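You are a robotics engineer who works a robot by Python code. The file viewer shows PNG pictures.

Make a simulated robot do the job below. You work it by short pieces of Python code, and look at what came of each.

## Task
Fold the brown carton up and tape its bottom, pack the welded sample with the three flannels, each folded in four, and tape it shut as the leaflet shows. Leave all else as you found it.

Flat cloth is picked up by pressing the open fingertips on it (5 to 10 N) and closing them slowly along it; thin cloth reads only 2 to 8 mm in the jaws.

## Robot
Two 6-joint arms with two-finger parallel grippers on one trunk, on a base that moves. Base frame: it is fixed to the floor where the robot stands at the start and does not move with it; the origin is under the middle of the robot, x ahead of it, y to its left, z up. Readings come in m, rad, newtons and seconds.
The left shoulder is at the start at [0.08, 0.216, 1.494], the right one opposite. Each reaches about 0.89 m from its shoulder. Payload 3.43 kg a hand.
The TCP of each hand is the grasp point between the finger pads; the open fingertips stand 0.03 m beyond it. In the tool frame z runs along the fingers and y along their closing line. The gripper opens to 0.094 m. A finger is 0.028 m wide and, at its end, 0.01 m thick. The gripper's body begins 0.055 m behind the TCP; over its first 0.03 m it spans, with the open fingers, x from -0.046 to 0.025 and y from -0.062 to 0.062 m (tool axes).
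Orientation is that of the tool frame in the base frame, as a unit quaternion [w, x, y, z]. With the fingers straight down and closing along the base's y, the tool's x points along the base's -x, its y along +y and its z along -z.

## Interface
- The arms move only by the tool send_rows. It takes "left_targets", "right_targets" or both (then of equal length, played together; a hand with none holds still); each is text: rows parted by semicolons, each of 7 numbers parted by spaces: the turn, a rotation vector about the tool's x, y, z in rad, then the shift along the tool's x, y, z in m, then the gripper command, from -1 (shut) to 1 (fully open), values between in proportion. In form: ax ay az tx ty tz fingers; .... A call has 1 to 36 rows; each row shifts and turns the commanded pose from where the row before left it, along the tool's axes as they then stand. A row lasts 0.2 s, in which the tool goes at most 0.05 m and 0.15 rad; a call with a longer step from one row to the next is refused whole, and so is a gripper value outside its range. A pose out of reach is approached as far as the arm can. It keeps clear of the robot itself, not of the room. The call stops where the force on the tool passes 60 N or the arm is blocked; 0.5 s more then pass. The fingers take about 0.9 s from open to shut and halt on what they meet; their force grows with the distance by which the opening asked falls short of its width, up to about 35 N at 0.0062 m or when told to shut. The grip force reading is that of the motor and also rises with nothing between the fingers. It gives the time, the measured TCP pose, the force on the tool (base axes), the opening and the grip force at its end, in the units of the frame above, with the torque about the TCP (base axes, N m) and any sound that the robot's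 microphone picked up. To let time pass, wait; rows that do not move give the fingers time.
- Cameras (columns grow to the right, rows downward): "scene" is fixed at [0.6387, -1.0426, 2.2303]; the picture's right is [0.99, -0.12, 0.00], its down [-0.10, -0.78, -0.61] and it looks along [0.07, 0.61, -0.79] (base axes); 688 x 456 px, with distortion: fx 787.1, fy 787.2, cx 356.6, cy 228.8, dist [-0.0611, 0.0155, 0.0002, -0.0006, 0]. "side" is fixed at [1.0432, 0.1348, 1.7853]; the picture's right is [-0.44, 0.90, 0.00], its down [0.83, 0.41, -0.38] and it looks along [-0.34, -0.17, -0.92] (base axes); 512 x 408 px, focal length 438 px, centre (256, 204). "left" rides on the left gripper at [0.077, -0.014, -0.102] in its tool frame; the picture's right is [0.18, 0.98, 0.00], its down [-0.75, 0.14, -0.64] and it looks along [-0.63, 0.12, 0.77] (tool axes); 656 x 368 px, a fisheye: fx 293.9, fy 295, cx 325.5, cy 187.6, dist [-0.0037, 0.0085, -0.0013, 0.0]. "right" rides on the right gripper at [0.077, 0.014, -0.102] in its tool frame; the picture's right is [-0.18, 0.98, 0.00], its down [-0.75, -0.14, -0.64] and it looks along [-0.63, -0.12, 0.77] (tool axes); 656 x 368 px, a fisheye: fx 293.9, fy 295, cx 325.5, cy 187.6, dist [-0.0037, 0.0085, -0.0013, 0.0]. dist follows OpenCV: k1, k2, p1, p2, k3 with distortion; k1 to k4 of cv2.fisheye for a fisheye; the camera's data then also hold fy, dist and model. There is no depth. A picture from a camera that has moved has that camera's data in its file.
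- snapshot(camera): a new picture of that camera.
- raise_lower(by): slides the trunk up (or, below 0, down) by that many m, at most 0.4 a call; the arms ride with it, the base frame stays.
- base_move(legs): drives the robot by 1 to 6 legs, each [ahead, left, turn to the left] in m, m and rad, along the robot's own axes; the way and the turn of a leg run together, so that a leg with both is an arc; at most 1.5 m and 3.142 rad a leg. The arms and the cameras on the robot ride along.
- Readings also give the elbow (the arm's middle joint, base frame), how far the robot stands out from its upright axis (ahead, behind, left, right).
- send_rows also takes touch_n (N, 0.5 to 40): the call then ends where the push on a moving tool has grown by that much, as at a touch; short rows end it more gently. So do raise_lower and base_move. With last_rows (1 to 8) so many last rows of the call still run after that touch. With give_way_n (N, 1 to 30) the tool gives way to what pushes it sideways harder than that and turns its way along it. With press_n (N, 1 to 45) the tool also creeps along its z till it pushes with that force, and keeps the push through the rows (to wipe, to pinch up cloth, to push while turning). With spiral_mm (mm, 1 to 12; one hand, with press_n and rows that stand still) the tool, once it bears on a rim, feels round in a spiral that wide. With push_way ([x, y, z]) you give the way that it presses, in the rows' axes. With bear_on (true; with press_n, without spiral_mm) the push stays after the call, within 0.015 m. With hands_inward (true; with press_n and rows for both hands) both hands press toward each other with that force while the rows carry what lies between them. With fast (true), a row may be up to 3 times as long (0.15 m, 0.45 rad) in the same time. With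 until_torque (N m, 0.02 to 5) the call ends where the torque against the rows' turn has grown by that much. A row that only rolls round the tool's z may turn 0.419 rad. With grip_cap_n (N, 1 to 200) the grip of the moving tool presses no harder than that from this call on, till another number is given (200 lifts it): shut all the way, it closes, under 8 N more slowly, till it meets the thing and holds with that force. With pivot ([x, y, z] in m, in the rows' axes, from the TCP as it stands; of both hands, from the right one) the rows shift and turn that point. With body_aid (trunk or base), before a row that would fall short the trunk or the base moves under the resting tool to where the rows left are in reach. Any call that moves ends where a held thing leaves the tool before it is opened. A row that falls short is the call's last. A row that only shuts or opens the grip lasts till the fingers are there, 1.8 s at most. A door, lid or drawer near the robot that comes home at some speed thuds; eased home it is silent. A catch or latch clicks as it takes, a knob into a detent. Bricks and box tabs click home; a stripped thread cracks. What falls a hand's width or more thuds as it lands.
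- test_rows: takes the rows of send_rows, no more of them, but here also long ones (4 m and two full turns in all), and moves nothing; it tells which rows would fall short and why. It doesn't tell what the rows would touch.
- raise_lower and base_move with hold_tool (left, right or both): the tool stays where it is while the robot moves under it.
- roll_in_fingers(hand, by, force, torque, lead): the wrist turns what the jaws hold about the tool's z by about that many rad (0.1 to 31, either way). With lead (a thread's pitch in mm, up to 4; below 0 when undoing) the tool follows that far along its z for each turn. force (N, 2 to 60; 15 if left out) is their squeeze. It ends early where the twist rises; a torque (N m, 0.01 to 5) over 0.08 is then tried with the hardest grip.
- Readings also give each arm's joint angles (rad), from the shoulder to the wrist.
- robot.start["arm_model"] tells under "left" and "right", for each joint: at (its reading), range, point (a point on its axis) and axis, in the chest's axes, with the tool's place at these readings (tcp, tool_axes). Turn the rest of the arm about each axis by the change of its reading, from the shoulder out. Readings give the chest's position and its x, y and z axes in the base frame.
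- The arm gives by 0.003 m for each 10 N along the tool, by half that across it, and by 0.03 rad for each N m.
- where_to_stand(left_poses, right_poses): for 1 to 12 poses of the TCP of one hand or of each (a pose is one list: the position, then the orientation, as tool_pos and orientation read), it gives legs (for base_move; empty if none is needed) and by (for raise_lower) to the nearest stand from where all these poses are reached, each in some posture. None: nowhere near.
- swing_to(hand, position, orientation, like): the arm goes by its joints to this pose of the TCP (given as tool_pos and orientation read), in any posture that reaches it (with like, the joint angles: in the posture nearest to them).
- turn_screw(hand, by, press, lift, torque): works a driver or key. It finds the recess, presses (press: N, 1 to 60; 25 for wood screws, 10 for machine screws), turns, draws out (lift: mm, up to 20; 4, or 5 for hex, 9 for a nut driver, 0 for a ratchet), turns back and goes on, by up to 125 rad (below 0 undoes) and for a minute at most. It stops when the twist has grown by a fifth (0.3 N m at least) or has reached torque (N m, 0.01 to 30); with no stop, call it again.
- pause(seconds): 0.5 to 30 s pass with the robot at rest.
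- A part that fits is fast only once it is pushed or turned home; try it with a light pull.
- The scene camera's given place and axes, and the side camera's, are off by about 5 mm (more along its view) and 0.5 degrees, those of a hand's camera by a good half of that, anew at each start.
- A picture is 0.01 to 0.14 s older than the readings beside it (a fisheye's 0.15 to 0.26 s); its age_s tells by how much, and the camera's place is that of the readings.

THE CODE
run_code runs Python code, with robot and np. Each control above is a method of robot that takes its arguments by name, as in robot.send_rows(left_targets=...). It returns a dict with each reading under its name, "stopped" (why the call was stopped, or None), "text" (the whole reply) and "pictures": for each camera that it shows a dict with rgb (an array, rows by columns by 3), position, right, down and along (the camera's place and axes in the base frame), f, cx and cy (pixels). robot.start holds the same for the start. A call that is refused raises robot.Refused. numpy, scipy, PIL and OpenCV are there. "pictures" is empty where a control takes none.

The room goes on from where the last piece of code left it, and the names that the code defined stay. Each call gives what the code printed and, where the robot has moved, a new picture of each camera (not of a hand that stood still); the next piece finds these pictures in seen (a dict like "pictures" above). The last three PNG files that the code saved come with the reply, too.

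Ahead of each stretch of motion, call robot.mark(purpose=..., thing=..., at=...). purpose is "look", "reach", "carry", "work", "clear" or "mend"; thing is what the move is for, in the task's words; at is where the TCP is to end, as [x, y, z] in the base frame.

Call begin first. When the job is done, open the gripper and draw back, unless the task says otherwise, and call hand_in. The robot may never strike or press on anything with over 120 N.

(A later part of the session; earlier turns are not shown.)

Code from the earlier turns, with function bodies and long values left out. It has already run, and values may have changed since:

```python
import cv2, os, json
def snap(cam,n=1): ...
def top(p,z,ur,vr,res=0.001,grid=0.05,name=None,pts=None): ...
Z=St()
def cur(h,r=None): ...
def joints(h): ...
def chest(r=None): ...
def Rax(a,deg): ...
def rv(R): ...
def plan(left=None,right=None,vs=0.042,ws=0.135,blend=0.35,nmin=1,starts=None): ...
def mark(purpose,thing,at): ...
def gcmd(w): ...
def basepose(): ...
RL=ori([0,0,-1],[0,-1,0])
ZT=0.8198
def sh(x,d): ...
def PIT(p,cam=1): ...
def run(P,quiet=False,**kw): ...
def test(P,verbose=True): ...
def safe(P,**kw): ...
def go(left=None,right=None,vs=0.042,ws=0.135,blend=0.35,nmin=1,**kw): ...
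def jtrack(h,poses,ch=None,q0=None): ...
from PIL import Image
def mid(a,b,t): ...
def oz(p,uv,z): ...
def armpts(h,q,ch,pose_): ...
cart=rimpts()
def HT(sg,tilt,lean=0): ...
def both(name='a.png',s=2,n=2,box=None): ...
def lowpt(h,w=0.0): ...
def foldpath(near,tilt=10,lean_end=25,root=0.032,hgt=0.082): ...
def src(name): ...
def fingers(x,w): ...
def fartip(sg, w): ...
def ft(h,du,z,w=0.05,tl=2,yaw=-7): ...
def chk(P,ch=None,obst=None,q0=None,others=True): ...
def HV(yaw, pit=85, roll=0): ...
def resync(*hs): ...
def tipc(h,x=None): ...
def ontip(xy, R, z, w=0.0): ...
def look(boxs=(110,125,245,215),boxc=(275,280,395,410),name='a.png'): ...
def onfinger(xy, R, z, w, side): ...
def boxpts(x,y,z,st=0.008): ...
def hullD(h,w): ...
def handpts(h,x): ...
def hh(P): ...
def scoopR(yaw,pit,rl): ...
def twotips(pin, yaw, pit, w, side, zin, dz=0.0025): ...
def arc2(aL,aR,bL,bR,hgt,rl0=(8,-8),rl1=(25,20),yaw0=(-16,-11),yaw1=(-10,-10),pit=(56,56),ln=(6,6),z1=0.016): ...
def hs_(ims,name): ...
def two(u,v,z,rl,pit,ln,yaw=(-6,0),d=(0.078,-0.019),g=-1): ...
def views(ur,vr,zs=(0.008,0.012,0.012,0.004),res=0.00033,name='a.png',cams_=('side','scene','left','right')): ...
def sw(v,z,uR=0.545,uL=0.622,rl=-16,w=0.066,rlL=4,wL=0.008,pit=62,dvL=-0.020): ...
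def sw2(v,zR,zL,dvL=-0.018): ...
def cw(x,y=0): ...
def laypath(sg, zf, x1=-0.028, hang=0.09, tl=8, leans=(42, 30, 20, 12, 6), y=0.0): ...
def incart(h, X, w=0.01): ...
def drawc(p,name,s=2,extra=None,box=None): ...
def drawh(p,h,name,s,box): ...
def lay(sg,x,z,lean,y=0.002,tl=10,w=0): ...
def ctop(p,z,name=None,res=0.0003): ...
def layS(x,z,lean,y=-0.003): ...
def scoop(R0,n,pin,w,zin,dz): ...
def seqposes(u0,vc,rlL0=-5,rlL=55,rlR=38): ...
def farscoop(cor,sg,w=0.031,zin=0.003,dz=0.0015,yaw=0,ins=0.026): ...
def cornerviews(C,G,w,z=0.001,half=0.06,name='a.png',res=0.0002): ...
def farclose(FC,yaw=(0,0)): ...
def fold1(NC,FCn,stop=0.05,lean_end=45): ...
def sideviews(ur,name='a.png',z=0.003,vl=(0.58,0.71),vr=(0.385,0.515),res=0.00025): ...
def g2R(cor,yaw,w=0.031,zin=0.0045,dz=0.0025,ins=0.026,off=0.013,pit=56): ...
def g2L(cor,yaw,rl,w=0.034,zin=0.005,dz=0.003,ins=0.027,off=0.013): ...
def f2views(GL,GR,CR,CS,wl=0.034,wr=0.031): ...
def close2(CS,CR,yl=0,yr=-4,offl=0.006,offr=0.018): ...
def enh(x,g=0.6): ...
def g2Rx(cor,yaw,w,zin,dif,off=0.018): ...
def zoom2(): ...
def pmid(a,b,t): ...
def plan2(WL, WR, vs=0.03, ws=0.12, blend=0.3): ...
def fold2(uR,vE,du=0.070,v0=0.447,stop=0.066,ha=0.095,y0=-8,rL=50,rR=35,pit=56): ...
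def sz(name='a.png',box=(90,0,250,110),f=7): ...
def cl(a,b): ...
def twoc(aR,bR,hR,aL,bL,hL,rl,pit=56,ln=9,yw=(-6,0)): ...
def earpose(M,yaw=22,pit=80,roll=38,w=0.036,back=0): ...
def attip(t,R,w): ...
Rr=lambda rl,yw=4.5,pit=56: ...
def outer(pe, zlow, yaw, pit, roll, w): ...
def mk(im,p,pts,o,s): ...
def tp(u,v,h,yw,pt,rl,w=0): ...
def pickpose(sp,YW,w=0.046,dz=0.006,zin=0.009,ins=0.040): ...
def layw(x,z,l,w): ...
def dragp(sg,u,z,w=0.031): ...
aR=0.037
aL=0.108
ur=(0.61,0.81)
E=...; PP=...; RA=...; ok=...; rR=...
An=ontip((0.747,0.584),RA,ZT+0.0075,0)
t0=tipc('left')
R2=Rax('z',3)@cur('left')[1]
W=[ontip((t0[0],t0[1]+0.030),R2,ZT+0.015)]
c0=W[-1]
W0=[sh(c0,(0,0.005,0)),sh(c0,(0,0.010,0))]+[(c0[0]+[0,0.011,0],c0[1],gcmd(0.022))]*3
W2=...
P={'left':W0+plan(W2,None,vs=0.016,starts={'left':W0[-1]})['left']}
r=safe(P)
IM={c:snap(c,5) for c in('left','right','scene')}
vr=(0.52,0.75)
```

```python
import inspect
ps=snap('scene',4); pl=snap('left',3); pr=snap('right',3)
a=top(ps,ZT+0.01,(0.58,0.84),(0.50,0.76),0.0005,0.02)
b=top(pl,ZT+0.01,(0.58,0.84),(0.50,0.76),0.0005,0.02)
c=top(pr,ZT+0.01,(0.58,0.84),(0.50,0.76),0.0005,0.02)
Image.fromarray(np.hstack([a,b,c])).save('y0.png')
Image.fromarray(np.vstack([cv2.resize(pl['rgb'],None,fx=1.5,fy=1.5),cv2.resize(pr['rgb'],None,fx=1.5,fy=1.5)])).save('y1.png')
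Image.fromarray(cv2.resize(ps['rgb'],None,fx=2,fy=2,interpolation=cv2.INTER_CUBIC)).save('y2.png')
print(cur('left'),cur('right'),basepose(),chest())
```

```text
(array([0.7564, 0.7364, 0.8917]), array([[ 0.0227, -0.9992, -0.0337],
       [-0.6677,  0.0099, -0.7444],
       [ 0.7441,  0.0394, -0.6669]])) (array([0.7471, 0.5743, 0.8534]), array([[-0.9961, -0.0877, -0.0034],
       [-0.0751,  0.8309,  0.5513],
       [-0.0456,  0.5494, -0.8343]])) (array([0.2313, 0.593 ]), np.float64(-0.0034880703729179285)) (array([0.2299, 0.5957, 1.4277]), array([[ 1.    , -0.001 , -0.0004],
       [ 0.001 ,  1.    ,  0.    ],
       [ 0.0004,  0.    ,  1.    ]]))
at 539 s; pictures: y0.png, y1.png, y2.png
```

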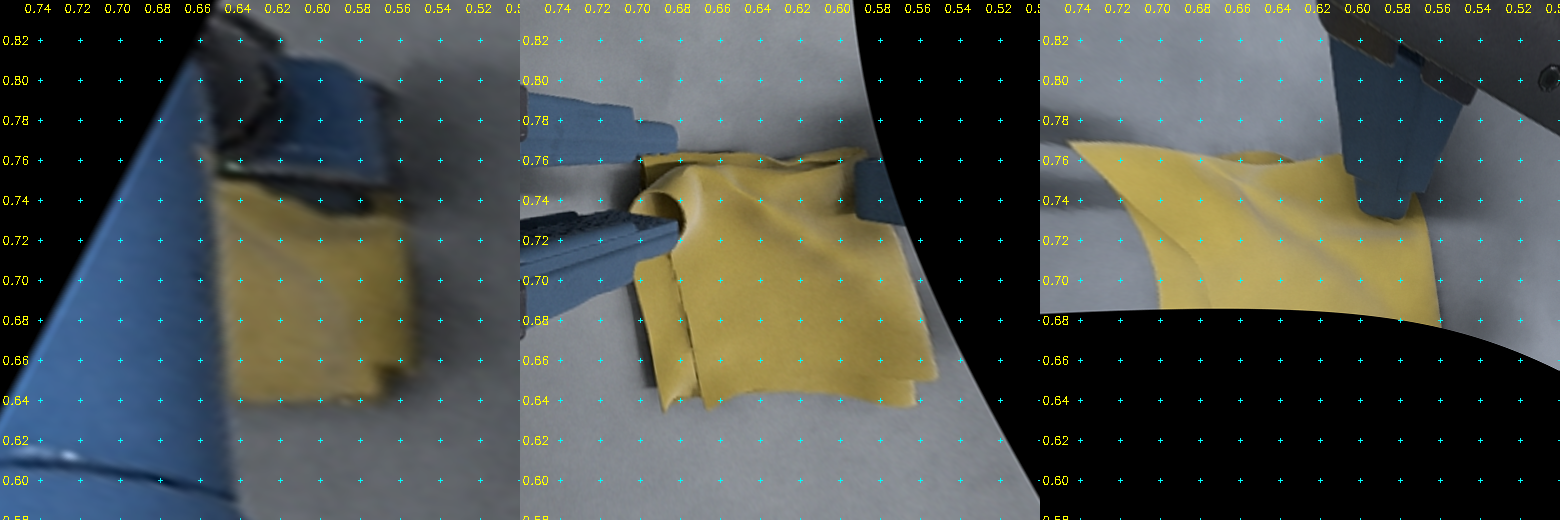

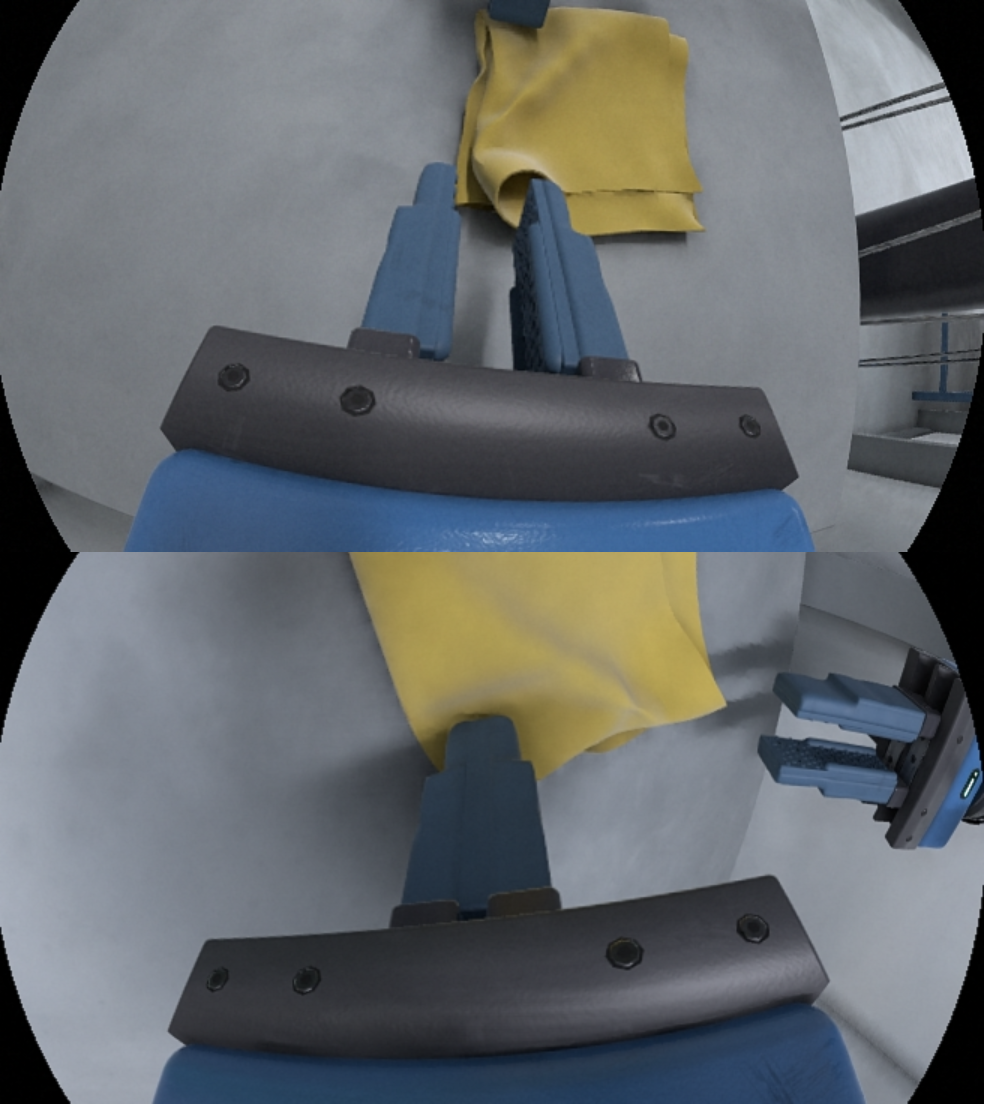

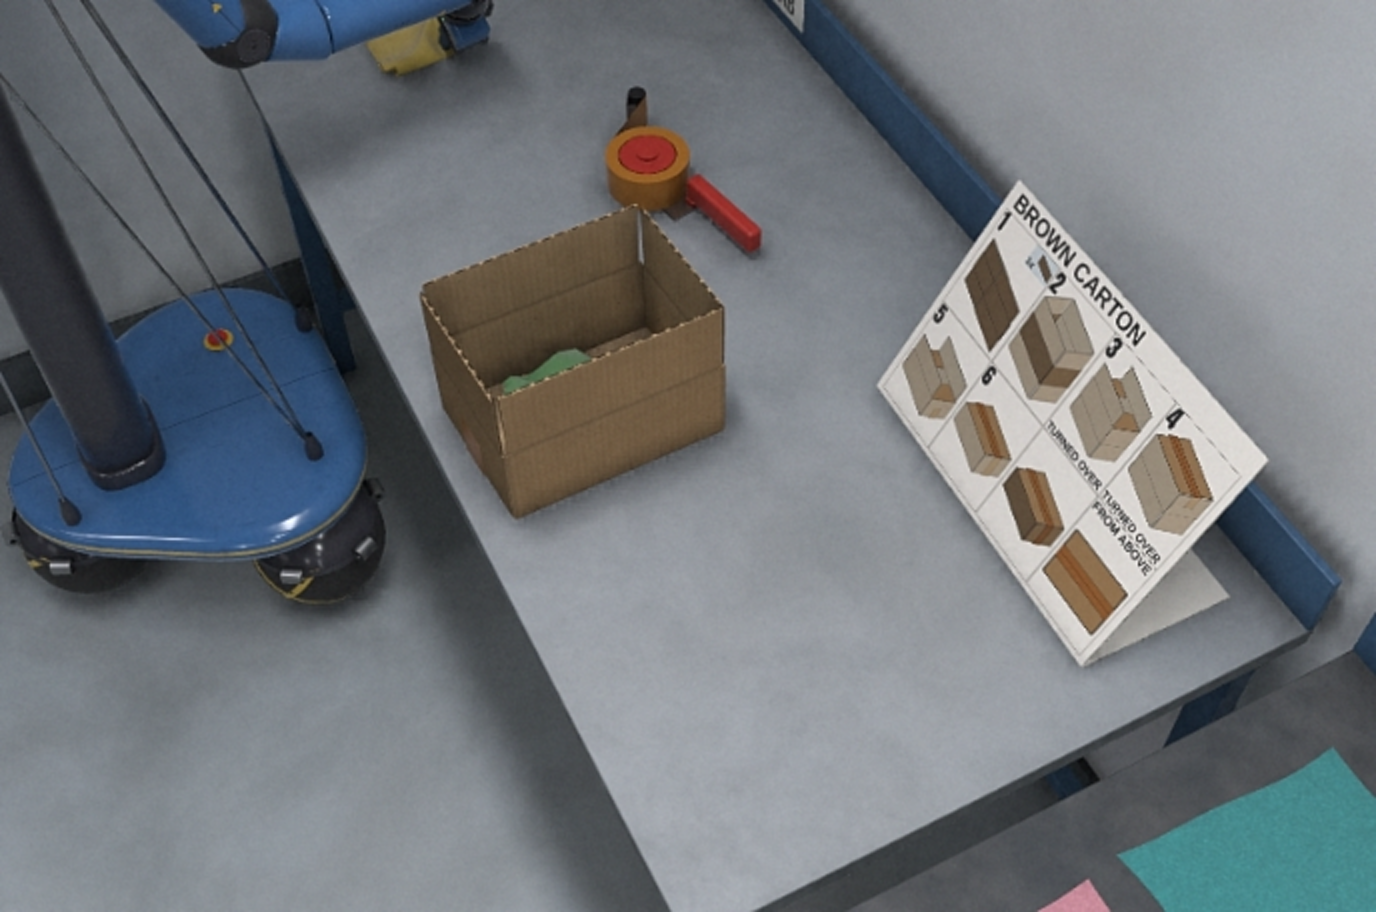

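```python
resync('right')
sp=np.array([0.701,0.5595]); YW=8
pp=pickpose(sp,YW,0.047)
p0,R0_=cur('right')
W=[(p0-R0_[:,2]*0.022+[0,0,0.004],R0_,-1),
   (pp[0]+[0.012,-0.002,0.036],mid(R0_,pp[1],0.75),gcmd(0.04)),
   (pp[0]+[0,0,0.018],pp[1],pp[2]),(pp[0]+[0,0,0.001],pp[1],pp[2])]
P=plan(right=W,vs=0.02,ws=0.11,nmin=9)
chk(P); print(len(P['right']),pp[0]); test(P)
```

```text
right mar [1.46 1.32 1.02 2.28 0.39 2.72]  min|q6| 1.42 maxdq 0.10 Dmax 0.597 end [-0.41  0.16  1.47  0.1  -1.55  0.28] | carton 0.380@1 mast 0.082 lowest 0.0041
arms 0.077@8 of 9 (end 0.077)
9 [0.6976 0.5722 0.8564]
TEST: every row is in reach
at 539 s; pictures: scene, side
```

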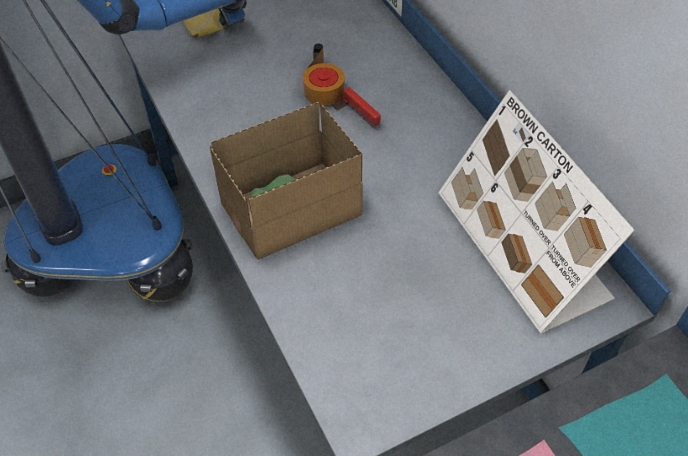

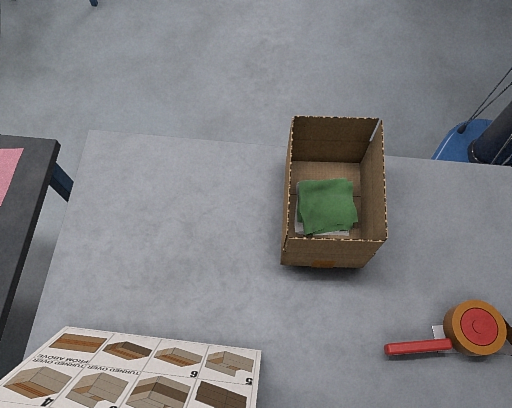

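```python
W[-1]=(pp[0]+[0,0,0.003],pp[1],pp[2])
P=plan(right=W,vs=0.02,ws=0.11,nmin=9)
mark('reach','yellow flannel',pp[0])
r=run(P)
pl=snap('left',3); pr=snap('right',3)
b=top(pl,ZT+0.008,(0.58,0.84),(0.50,0.76),0.0005,0.02)
c=top(pr,ZT+0.008,(0.58,0.84),(0.50,0.76),0.0005,0.02)
Image.fromarray(np.hstack([b,c])).save('y0.png')
print(fingers('right'))
```

```text
t=541.2 stopped=None
 r p=[0.697  0.5733 0.856 ] F=[-1.5  0.3  2.5] T=[ 0.01 -0.18  0.11] gap=0.0461 fg=0.2 q=[-0.42  0.16  1.47  0.09 -1.56  0.28] dev=[-0.6  1.  -3.4] 0.006
 right joints allow a turn about the tool's z of: [2.618, -3.142] | stops so far: 2, the hardest at 78 N
Traceback (most recent call last):
  File "code309", line 9, in <module>
    print(fingers('right'))
          ~~~~~~~^^^^^^^^^
TypeError: fingers() missing 1 required positional argument: 'w'
at 541 s; pictures: scene, right, side, y0.png
```

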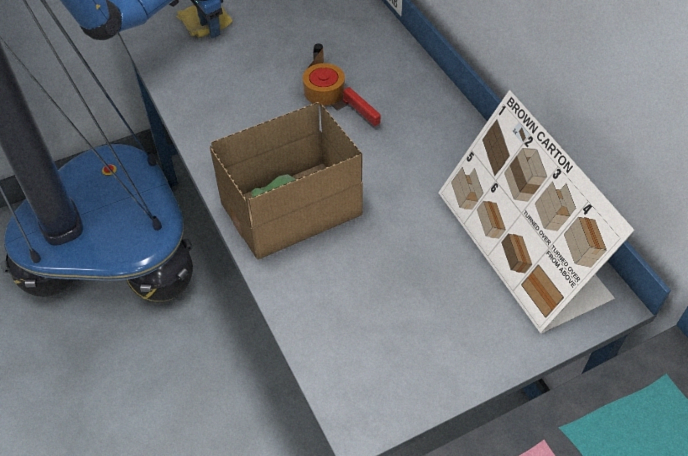

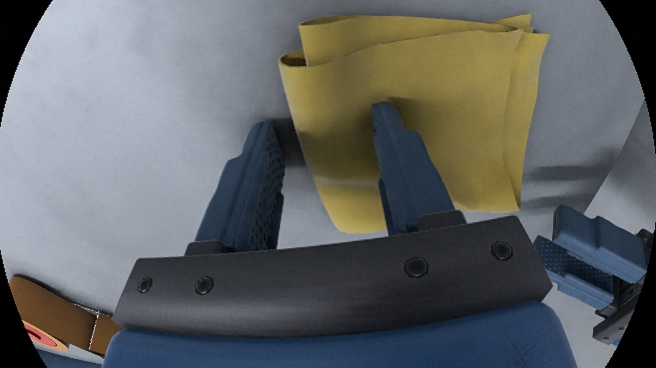

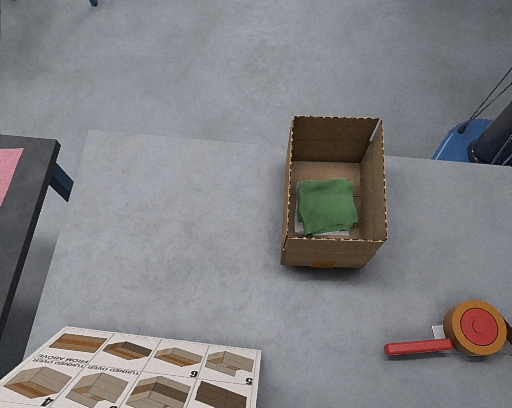

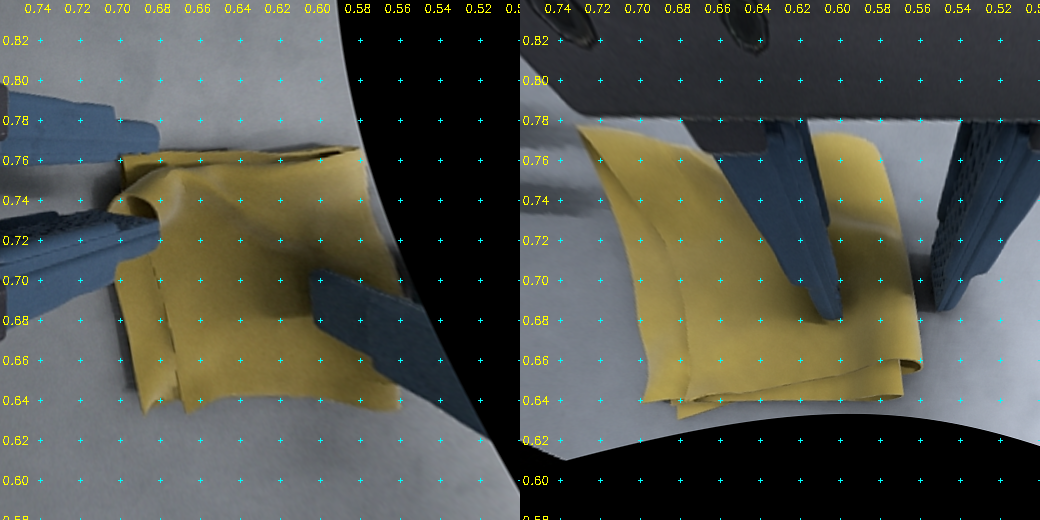

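```python
seq=[(0.047,0.006,0),(0.047,0.006,0),(0.040,0.0057,0),(0.033,0.0053,-0.001),(0.027,0.005,-0.001),(0.021,0.0045,0.0),(0.016,0.004,0.001),(0.010,0.003,0.002),(0.008,0.0025,0.003)]
X=[]
for i,(w,dz,s_) in enumerate(seq):
    q=pickpose(sp,YW,w,dz=dz,ins=0.040+s_)
    X.append((q[0]+[0,0,0.003],q[1],q[2] if i<7 else -1))
for x in X: print(x[0].round(4),np.degrees(np.linalg.norm(rv(X[0][1].T@x[1]))).round(1),round(x[2],2))
mark('reach','yellow flannel',X[-1][0])
r=run({'right':X},press_n=6)
both('a.png',2,3)
```

```text
[0.6976 0.5722 0.8594] 0.0 0.0
[0.6976 0.5722 0.8594] 0.0 0.0
[0.6972 0.5753 0.8595] 0.7 -0.15
[0.6969 0.5774 0.8597] 1.5 -0.3
[0.6965 0.5798 0.8598] 2.5 -0.43
[0.6961 0.5832 0.8599] 3.6 -0.55
[0.6957 0.586  0.8601] 4.8 -0.66
[0.6952 0.5895 0.8605] 5.6 -1
[0.6949 0.5917 0.8608] 5.3 -1
t=543.9 stopped=None
 r p=[0.6944 0.5925 0.8531] F=[-1.9 -1.7  4. ] T=[ 0.17 -0.09  0.03] gap=0.0090 fg=35.1 q=[-0.42  0.17  1.45  0.19 -1.51  0.28]
 right joints allow a turn about the tool's z of: [2.618, -3.142] | stops so far: 2, the hardest at 78 N
at 545 s; pictures: scene, right, side, a.png
```

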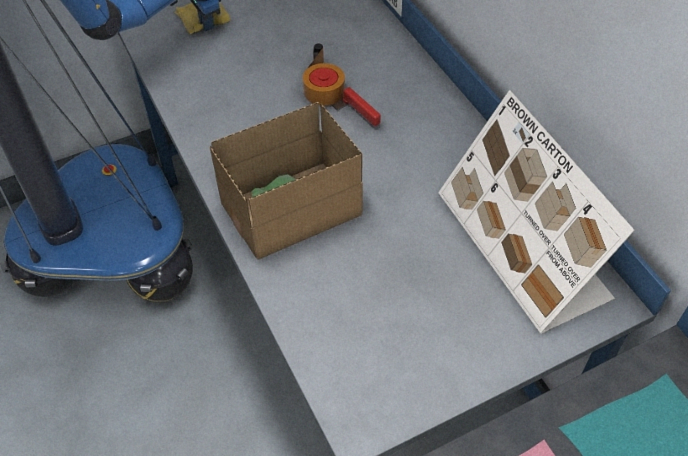

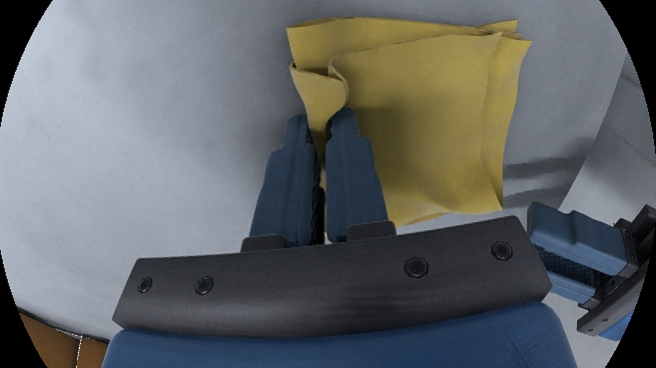

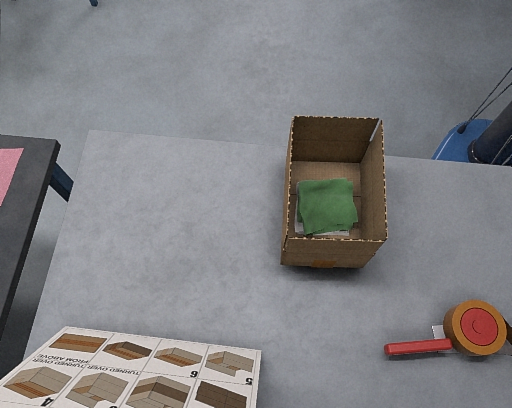

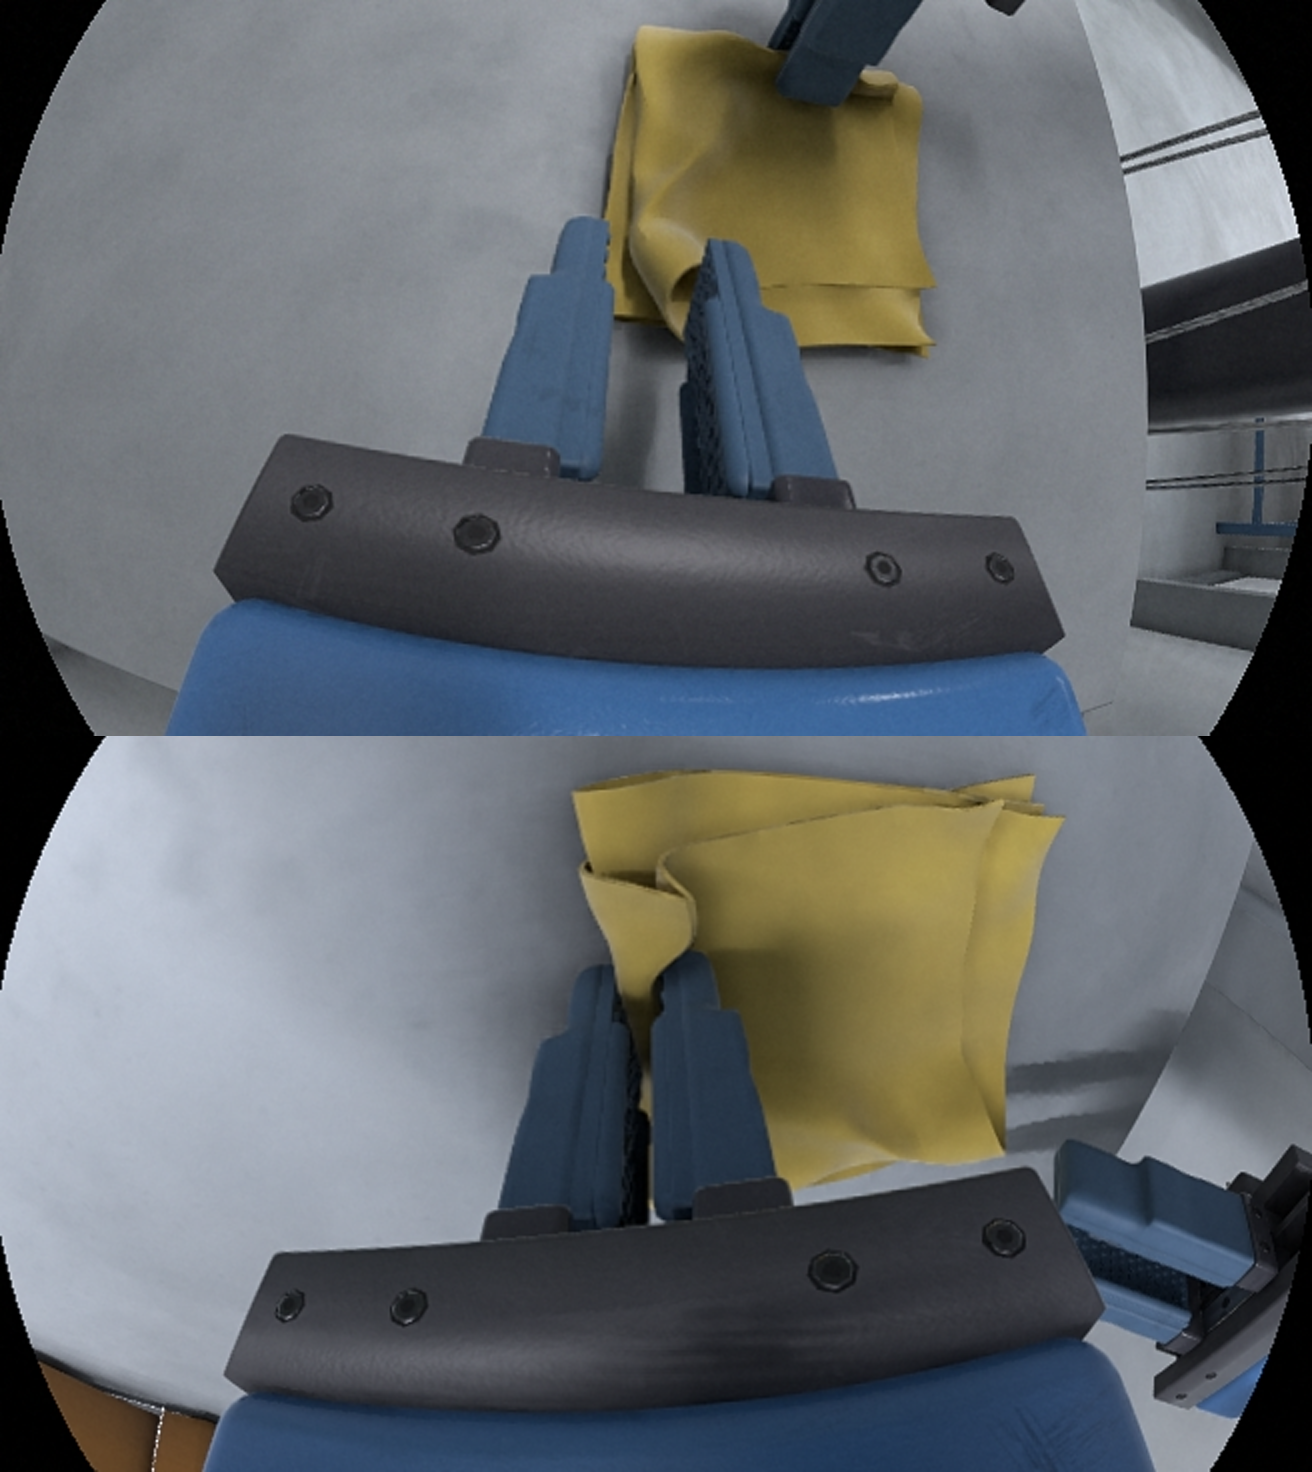

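```python
resync('right','left')
p0,R0=cur('right'); t0=p0+R0[:,2]*0.03
dv=Rax('z',YW-2)@np.array([0,1,0.]); zz=np.array([0,0,1.])
bp,ba=basepose(); off=np.array([bp[0]-0.16,bp[1]+0.065,chest()[0][2]-1.49])
L=lay(-1,0.052,0.337,36); L=(L[0]+off,L[1],-1)
a3=attip(t0+dv*0.045+zz*0.135,HV(5,72,4),0)
W=[attip(t0+dv*0.012+zz*0.035,R0,0),attip(t0+dv*0.038+zz*0.085,HV(YW,80,6),0),a3,((a3[0]+L[0])/2+[0,0.008,0.01],mid(a3[1],L[1],0.5),-1),L]
WL=[(np.array([bp[0]+0.54,bp[1]+0.18,0.93]),Rax('z',8)@Rax('u',-40)@RL,gcmd(0.02))]
P=plan(left=WL,right=W,vs=0.024,ws=0.10)
chk(P); print(len(P['right'])); test(P)
print(L[0],L[1].round(2))
```

```text
left mar [1.66 1.42 1.12 2.04 0.31 1.41]  min|q6| 1.67 maxdq 0.01 Dmax 0.610 end [ 0.2   0.27  1.41  0.7  -1.7   1.59] | carton 0.724@0 mast 0.087 lowest 0.0415
right mar [1.21 1.29 0.31 2.68 0.24 1.06]  min|q6| 1.53 maxdq 0.08 Dmax 0.555 end [-0.38  0.16  2.26 -0.08 -1.77  1.95] | carton 0.400@24 mast 0.059 lowest 0.0103
arms 0.061@5 of 25 (end 0.201)
25
TEST: every row is in reach
[0.7382 0.5357 1.1262] [[-0.02  0.81  0.58]
 [ 0.98 -0.08  0.15]
 [ 0.17  0.58 -0.8 ]]
at 545 s; pictures: scene, side
```

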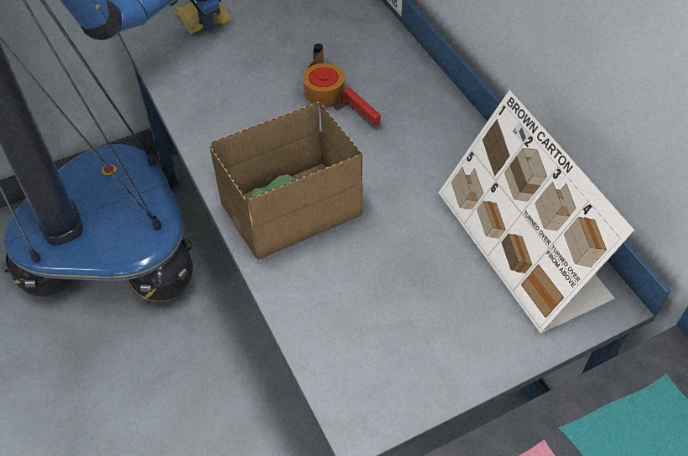

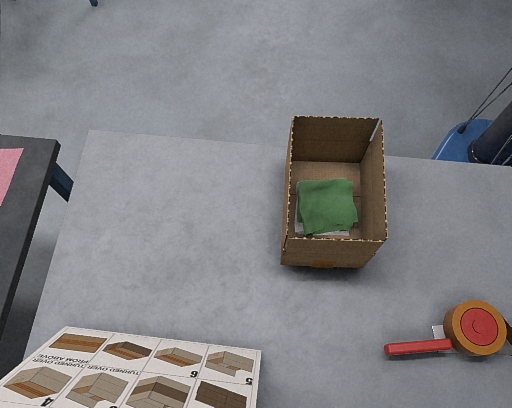

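```python
mark('carry','yellow flannel',lay(-1,-0.034,0.048,2)[0])
r=run(P)
both('a.png',2,3); sz('b.png',(120,0,320,130),6)
```

```text
t=550.0 stopped=None
 l p=[0.7732 0.7622 0.9262] F=[-0.5 -0.2  0. ] T=[-0.15 -0.01  0.15] gap=0.0190 fg=0.1 q=[ 0.2   0.26  1.41  0.71 -1.7   1.59] dev=[  1.9 -10.8  -3.8] 0.012
 r p=[0.7433 0.5295 1.1225] F=[-1.7  1.8  0.3] T=[-0.15  0.2  -0.21] gap=0.0083 fg=33.4 q=[-0.39  0.16  2.26 -0.09 -1.77  1.95] dev=[ 5.1 -6.2 -3.7] 0.005
 left joints allow a turn about the tool's z of: [4.538, -1.396] | right joints allow a turn about the tool's z of: [1.047, -4.887] | the left forearm leant on something, up to 53 N | hardest press of base, trunk or arm so far: 51 N | stops so far: 2, the hardest at 78 N
at 552 s; hardest press of base, trunk or arm so far: 51 N; pictures: scene, right, left, side, a.png, b.png
```

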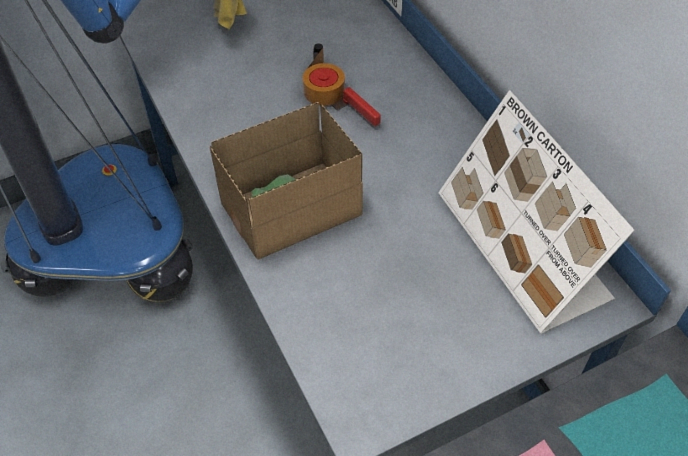

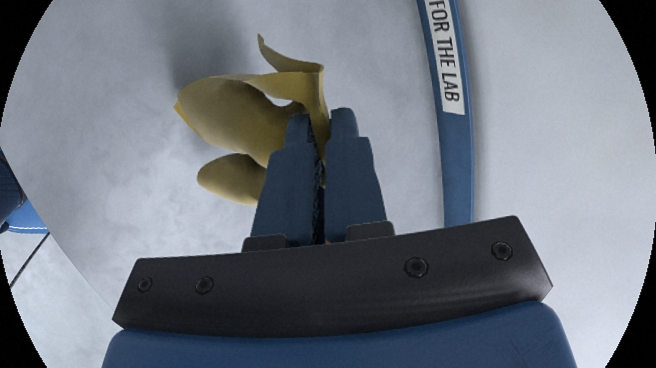

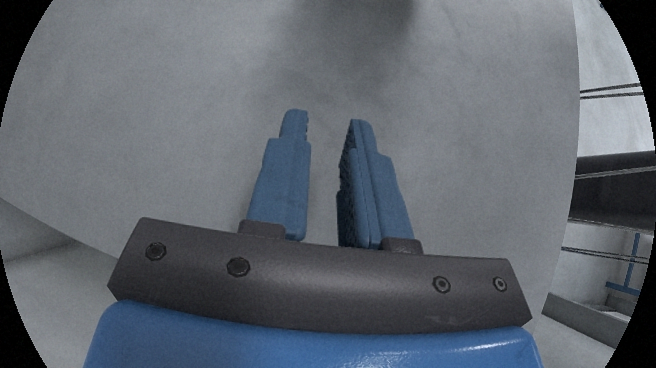

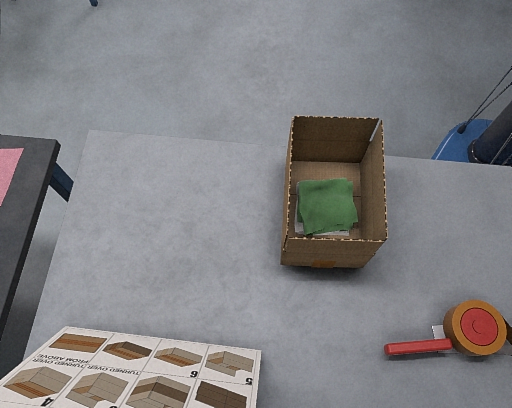

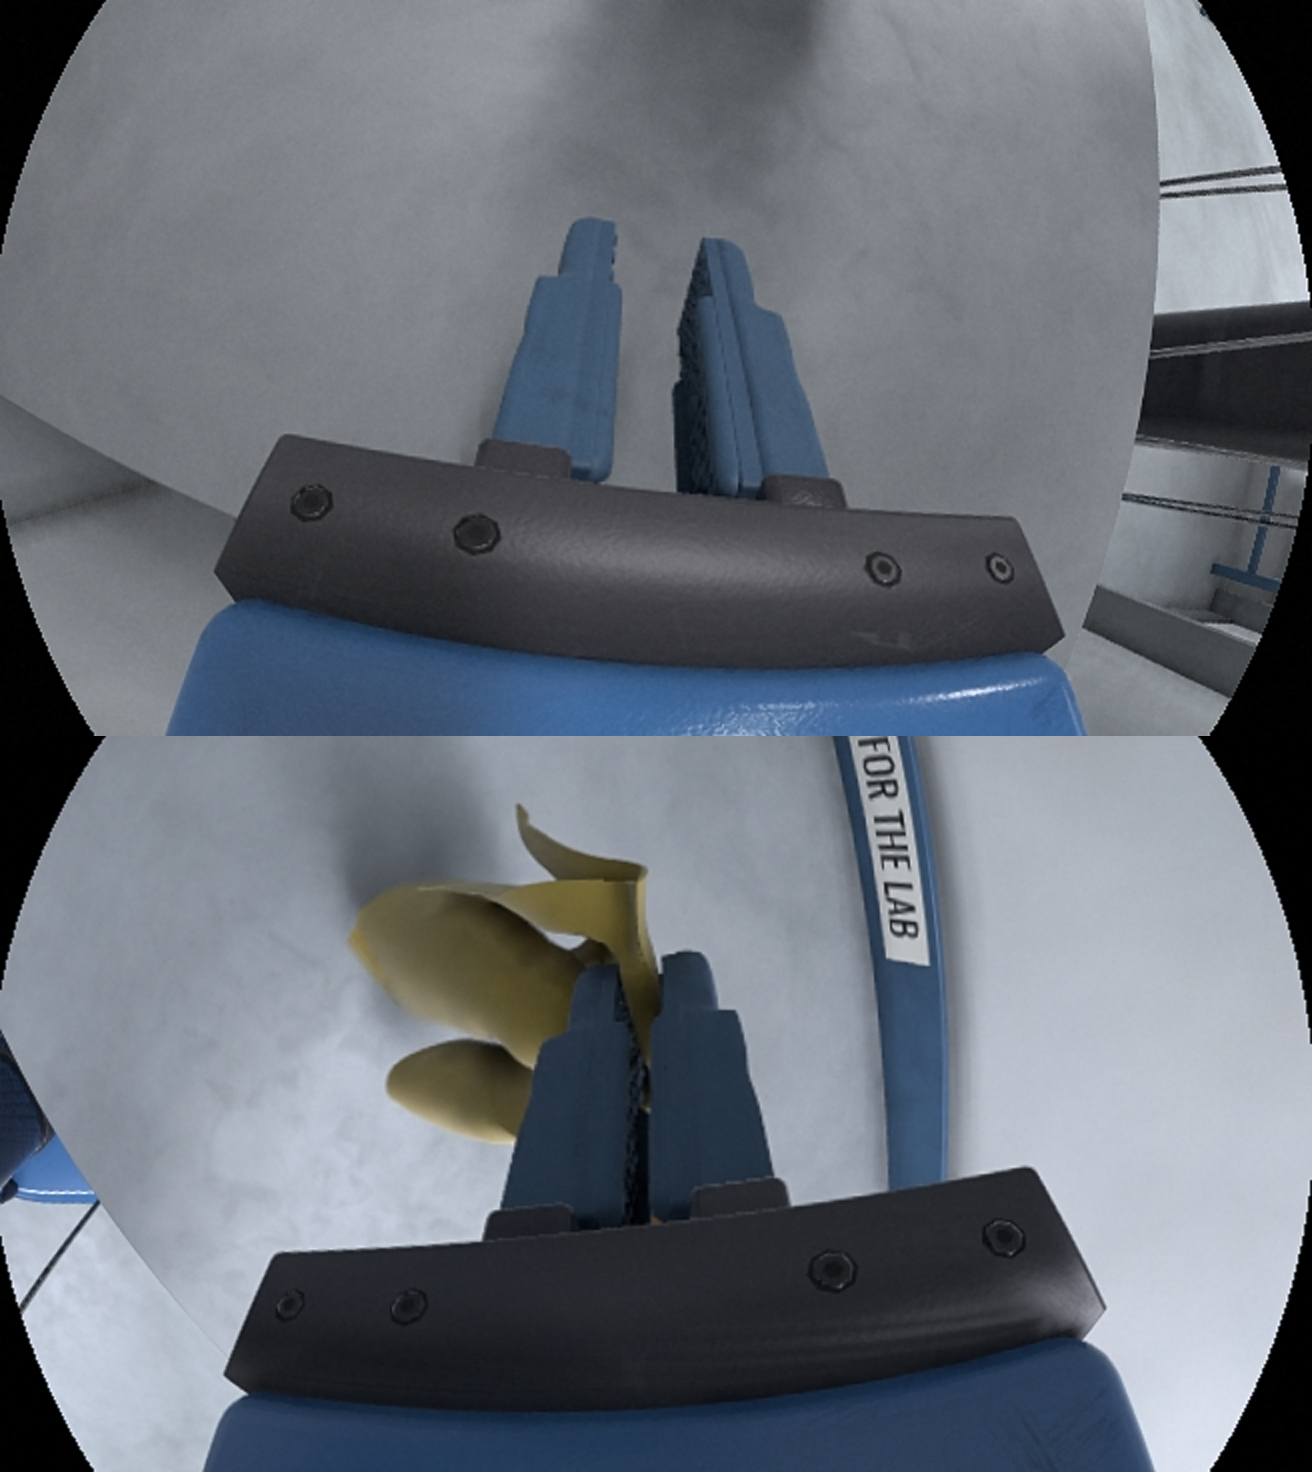

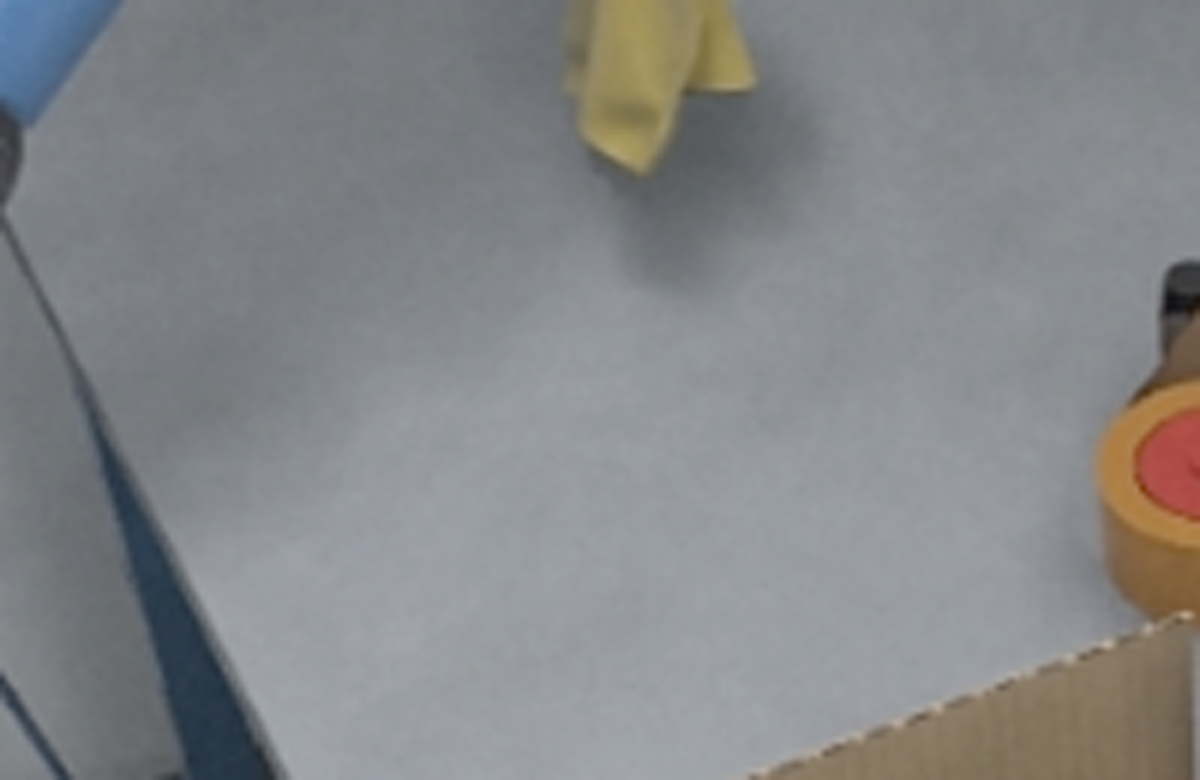

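```python
print(Z.r['text'])
ps=snap('scene',6); pr=snap('right',3); pl=snap('left',3)
for uv in[(227,29),(245.5,14),(217,22),(214,14)]:
    print(uv,[oz(ps,uv,z).round(3) for z in(0.86,0.90,0.94,0.98)])
print(armpts('left',joints('left'),chest(),cur('left')).round(3))
```

```text
time_s: 550.0
left_tool_pos: [0.4596, 0.9837, 0.9262]
left_orientation: [0.179, 0.805, -0.485, 0.291]
left_wrist_force: [-0.4, -0.4, 0.0]
left_torque: [-0.14, -0.06, 0.15]
left_finger_gap: 0.019
left_finger_force: 0.1
left_joint angles: [0.197, 0.265, 0.0, 1.408, 0.707, -1.696, 1.59]
left_elbow: [0.121, 0.937, 1.088]
right_tool_pos: [0.5125, 0.7551, 1.1225]
right_orientation: [0.103, 0.556, 0.768, 0.301]
right_wrist_force: [-2.2, 1.1, 0.3]
right_torque: [-0.21, 0.14, -0.21]
right_finger_gap: 0.0083
right_finger_force: 33.4
right_joint angles: [-0.387, 0.157, 0.0, 2.257, -0.086, -1.766, 1.95]
right_elbow: [0.228, 0.527, 1.076]
left joints allow a turn about the tool's z of: [4.538, -1.396]
right joints allow a turn about the tool's z of: [1.047, -4.887]
the left forearm leant on something, up to 53 N
trunk travel left (down, up): [-0.759, 0.081]
robot x, y, heading: [0.0106, 0.6364, 0.35]
stands out: [0.59, 0.39, 0.36, 0.37]
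chest position: [0.0176, 0.6328, 1.4277]
chest axes: [[0.9378, 0.3472, -0.0047], [-0.3472, 0.9378, 0.0065], [0.0066, -0.0044, 1.0]]
hardest press of base, trunk or arm so far: 51 N
stops so far: 2, the hardest at 78 N
(227, 29) [array([0.728, 0.512, 0.86 ]), array([0.714, 0.462, 0.9  ]), array([0.699, 0.412, 0.94 ]), array([0.685, 0.362, 0.98 ])]
(245.5, 14) [array([0.799, 0.551, 0.86 ]), array([0.782, 0.499, 0.9  ]), array([0.766, 0.448, 0.94 ]), array([0.749, 0.397, 0.98 ])]
(217, 22) [array([0.715, 0.554, 0.86 ]), array([0.701, 0.503, 0.9  ]), array([0.687, 0.452, 0.94 ]), array([0.673, 0.4  , 0.98 ])]
(214, 14) [array([0.72 , 0.592, 0.86 ]), array([0.706, 0.539, 0.9  ]), array([0.692, 0.487, 0.94 ]), array([0.678, 0.434, 0.98 ])]
[[0.317 0.803 1.429 0.058]
 [0.335 0.807 1.38  0.058]
 [0.353 0.811 1.332 0.058]
 [0.371 0.814 1.283 0.058]
 [0.389 0.818 1.234 0.058]
 [0.407 0.822 1.186 0.058]
 [0.425 0.826 1.137 0.058]
 [0.443 0.83  1.088 0.058]
 [0.443 0.83  1.088 0.048]
 [0.488 0.839 1.088 0.047]
 [0.533 0.848 1.087 0.046]
 [0.578 0.857 1.086 0.045]
 [0.622 0.866 1.085 0.043]
 [0.667 0.875 1.085 0.042]
 [0.712 0.884 1.084 0.041]
 [0.757 0.893 1.083 0.04 ]
 [0.761 0.864 1.049 0.04 ]
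 [0.764 0.839 1.018 0.042]
 [0.731 0.816 0.981 0.04 ]
 [0.801 0.825 0.981 0.04 ]
 [0.763 0.844 0.962 0.028]
 [0.773 0.767 1.057 0.024]]
at 554 s; hardest press of base, trunk or arm so far: 51 N; pictures: none, as the robot has not moved
```

```python
pL,RLc=cur('left')
tgt=(np.array([0.655,0.70,0.965]),HV(-20,72,-5),gcmd(0.03))
WL=[(Z.cmd['left'][0]+[-0.005,-0.04,0.008],mid(RLc,tgt[1],0.08),gcmd(0.02)),tgt]
P=plan(left=WL,vs=0.035,ws=0.135,blend=0.2)
Q=jtrack('left',P['left'],chest(),None)
vm=[(armpts('left',q,chest(),x[:2])[:,1]+armpts('left',q,chest(),x[:2])[:,3]).max() for q,x in zip(Q,P['left'])]
print(np.round(vm,3)); chk(P)
if max(vm[2:])<0.935 and vm[-1]<0.90:
    mark('mend','left arm off the wall',tgt[0]); r=safe(P)
    both('a.png',2,3)
```

```text
[0.932 0.906 0.891 0.883 0.874 0.868 0.865 0.863 0.861 0.861 0.861 0.861 0.861 0.861 0.861 0.862 0.864 0.866]
left mar [1.64 1.02 0.44 2.16 0.18 1.44]  min|q6| 1.68 maxdq 0.11 Dmax 0.560 end [-0.23 -0.13  2.13  0.13 -1.68 -0.07] | carton 0.660@17 mast 0.066 lowest 0.0800
arms 0.103@17 of 18 (end 0.103)
t=558.1 stopped=None
 l p=[0.6553 0.7009 0.9651] F=[ 0.  -0.4  0.3] T=[ 0.16 -0.05  0.01] gap=0.0282 fg=0.0 q=[-0.24 -0.11  2.1   0.12 -1.69 -0.06] dev=[0.3 0.9 0.1] 0.006
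 left joints allow a turn about the tool's z of: [2.793, -2.967] | the left forearm leant on something, up to 45 N | hardest press of base, trunk or arm so far: 51 N | stops so far: 2, the hardest at 78 N
at 559 s; hardest press of base, trunk or arm so far: 51 N; pictures: scene, right, left, side, a.png
```

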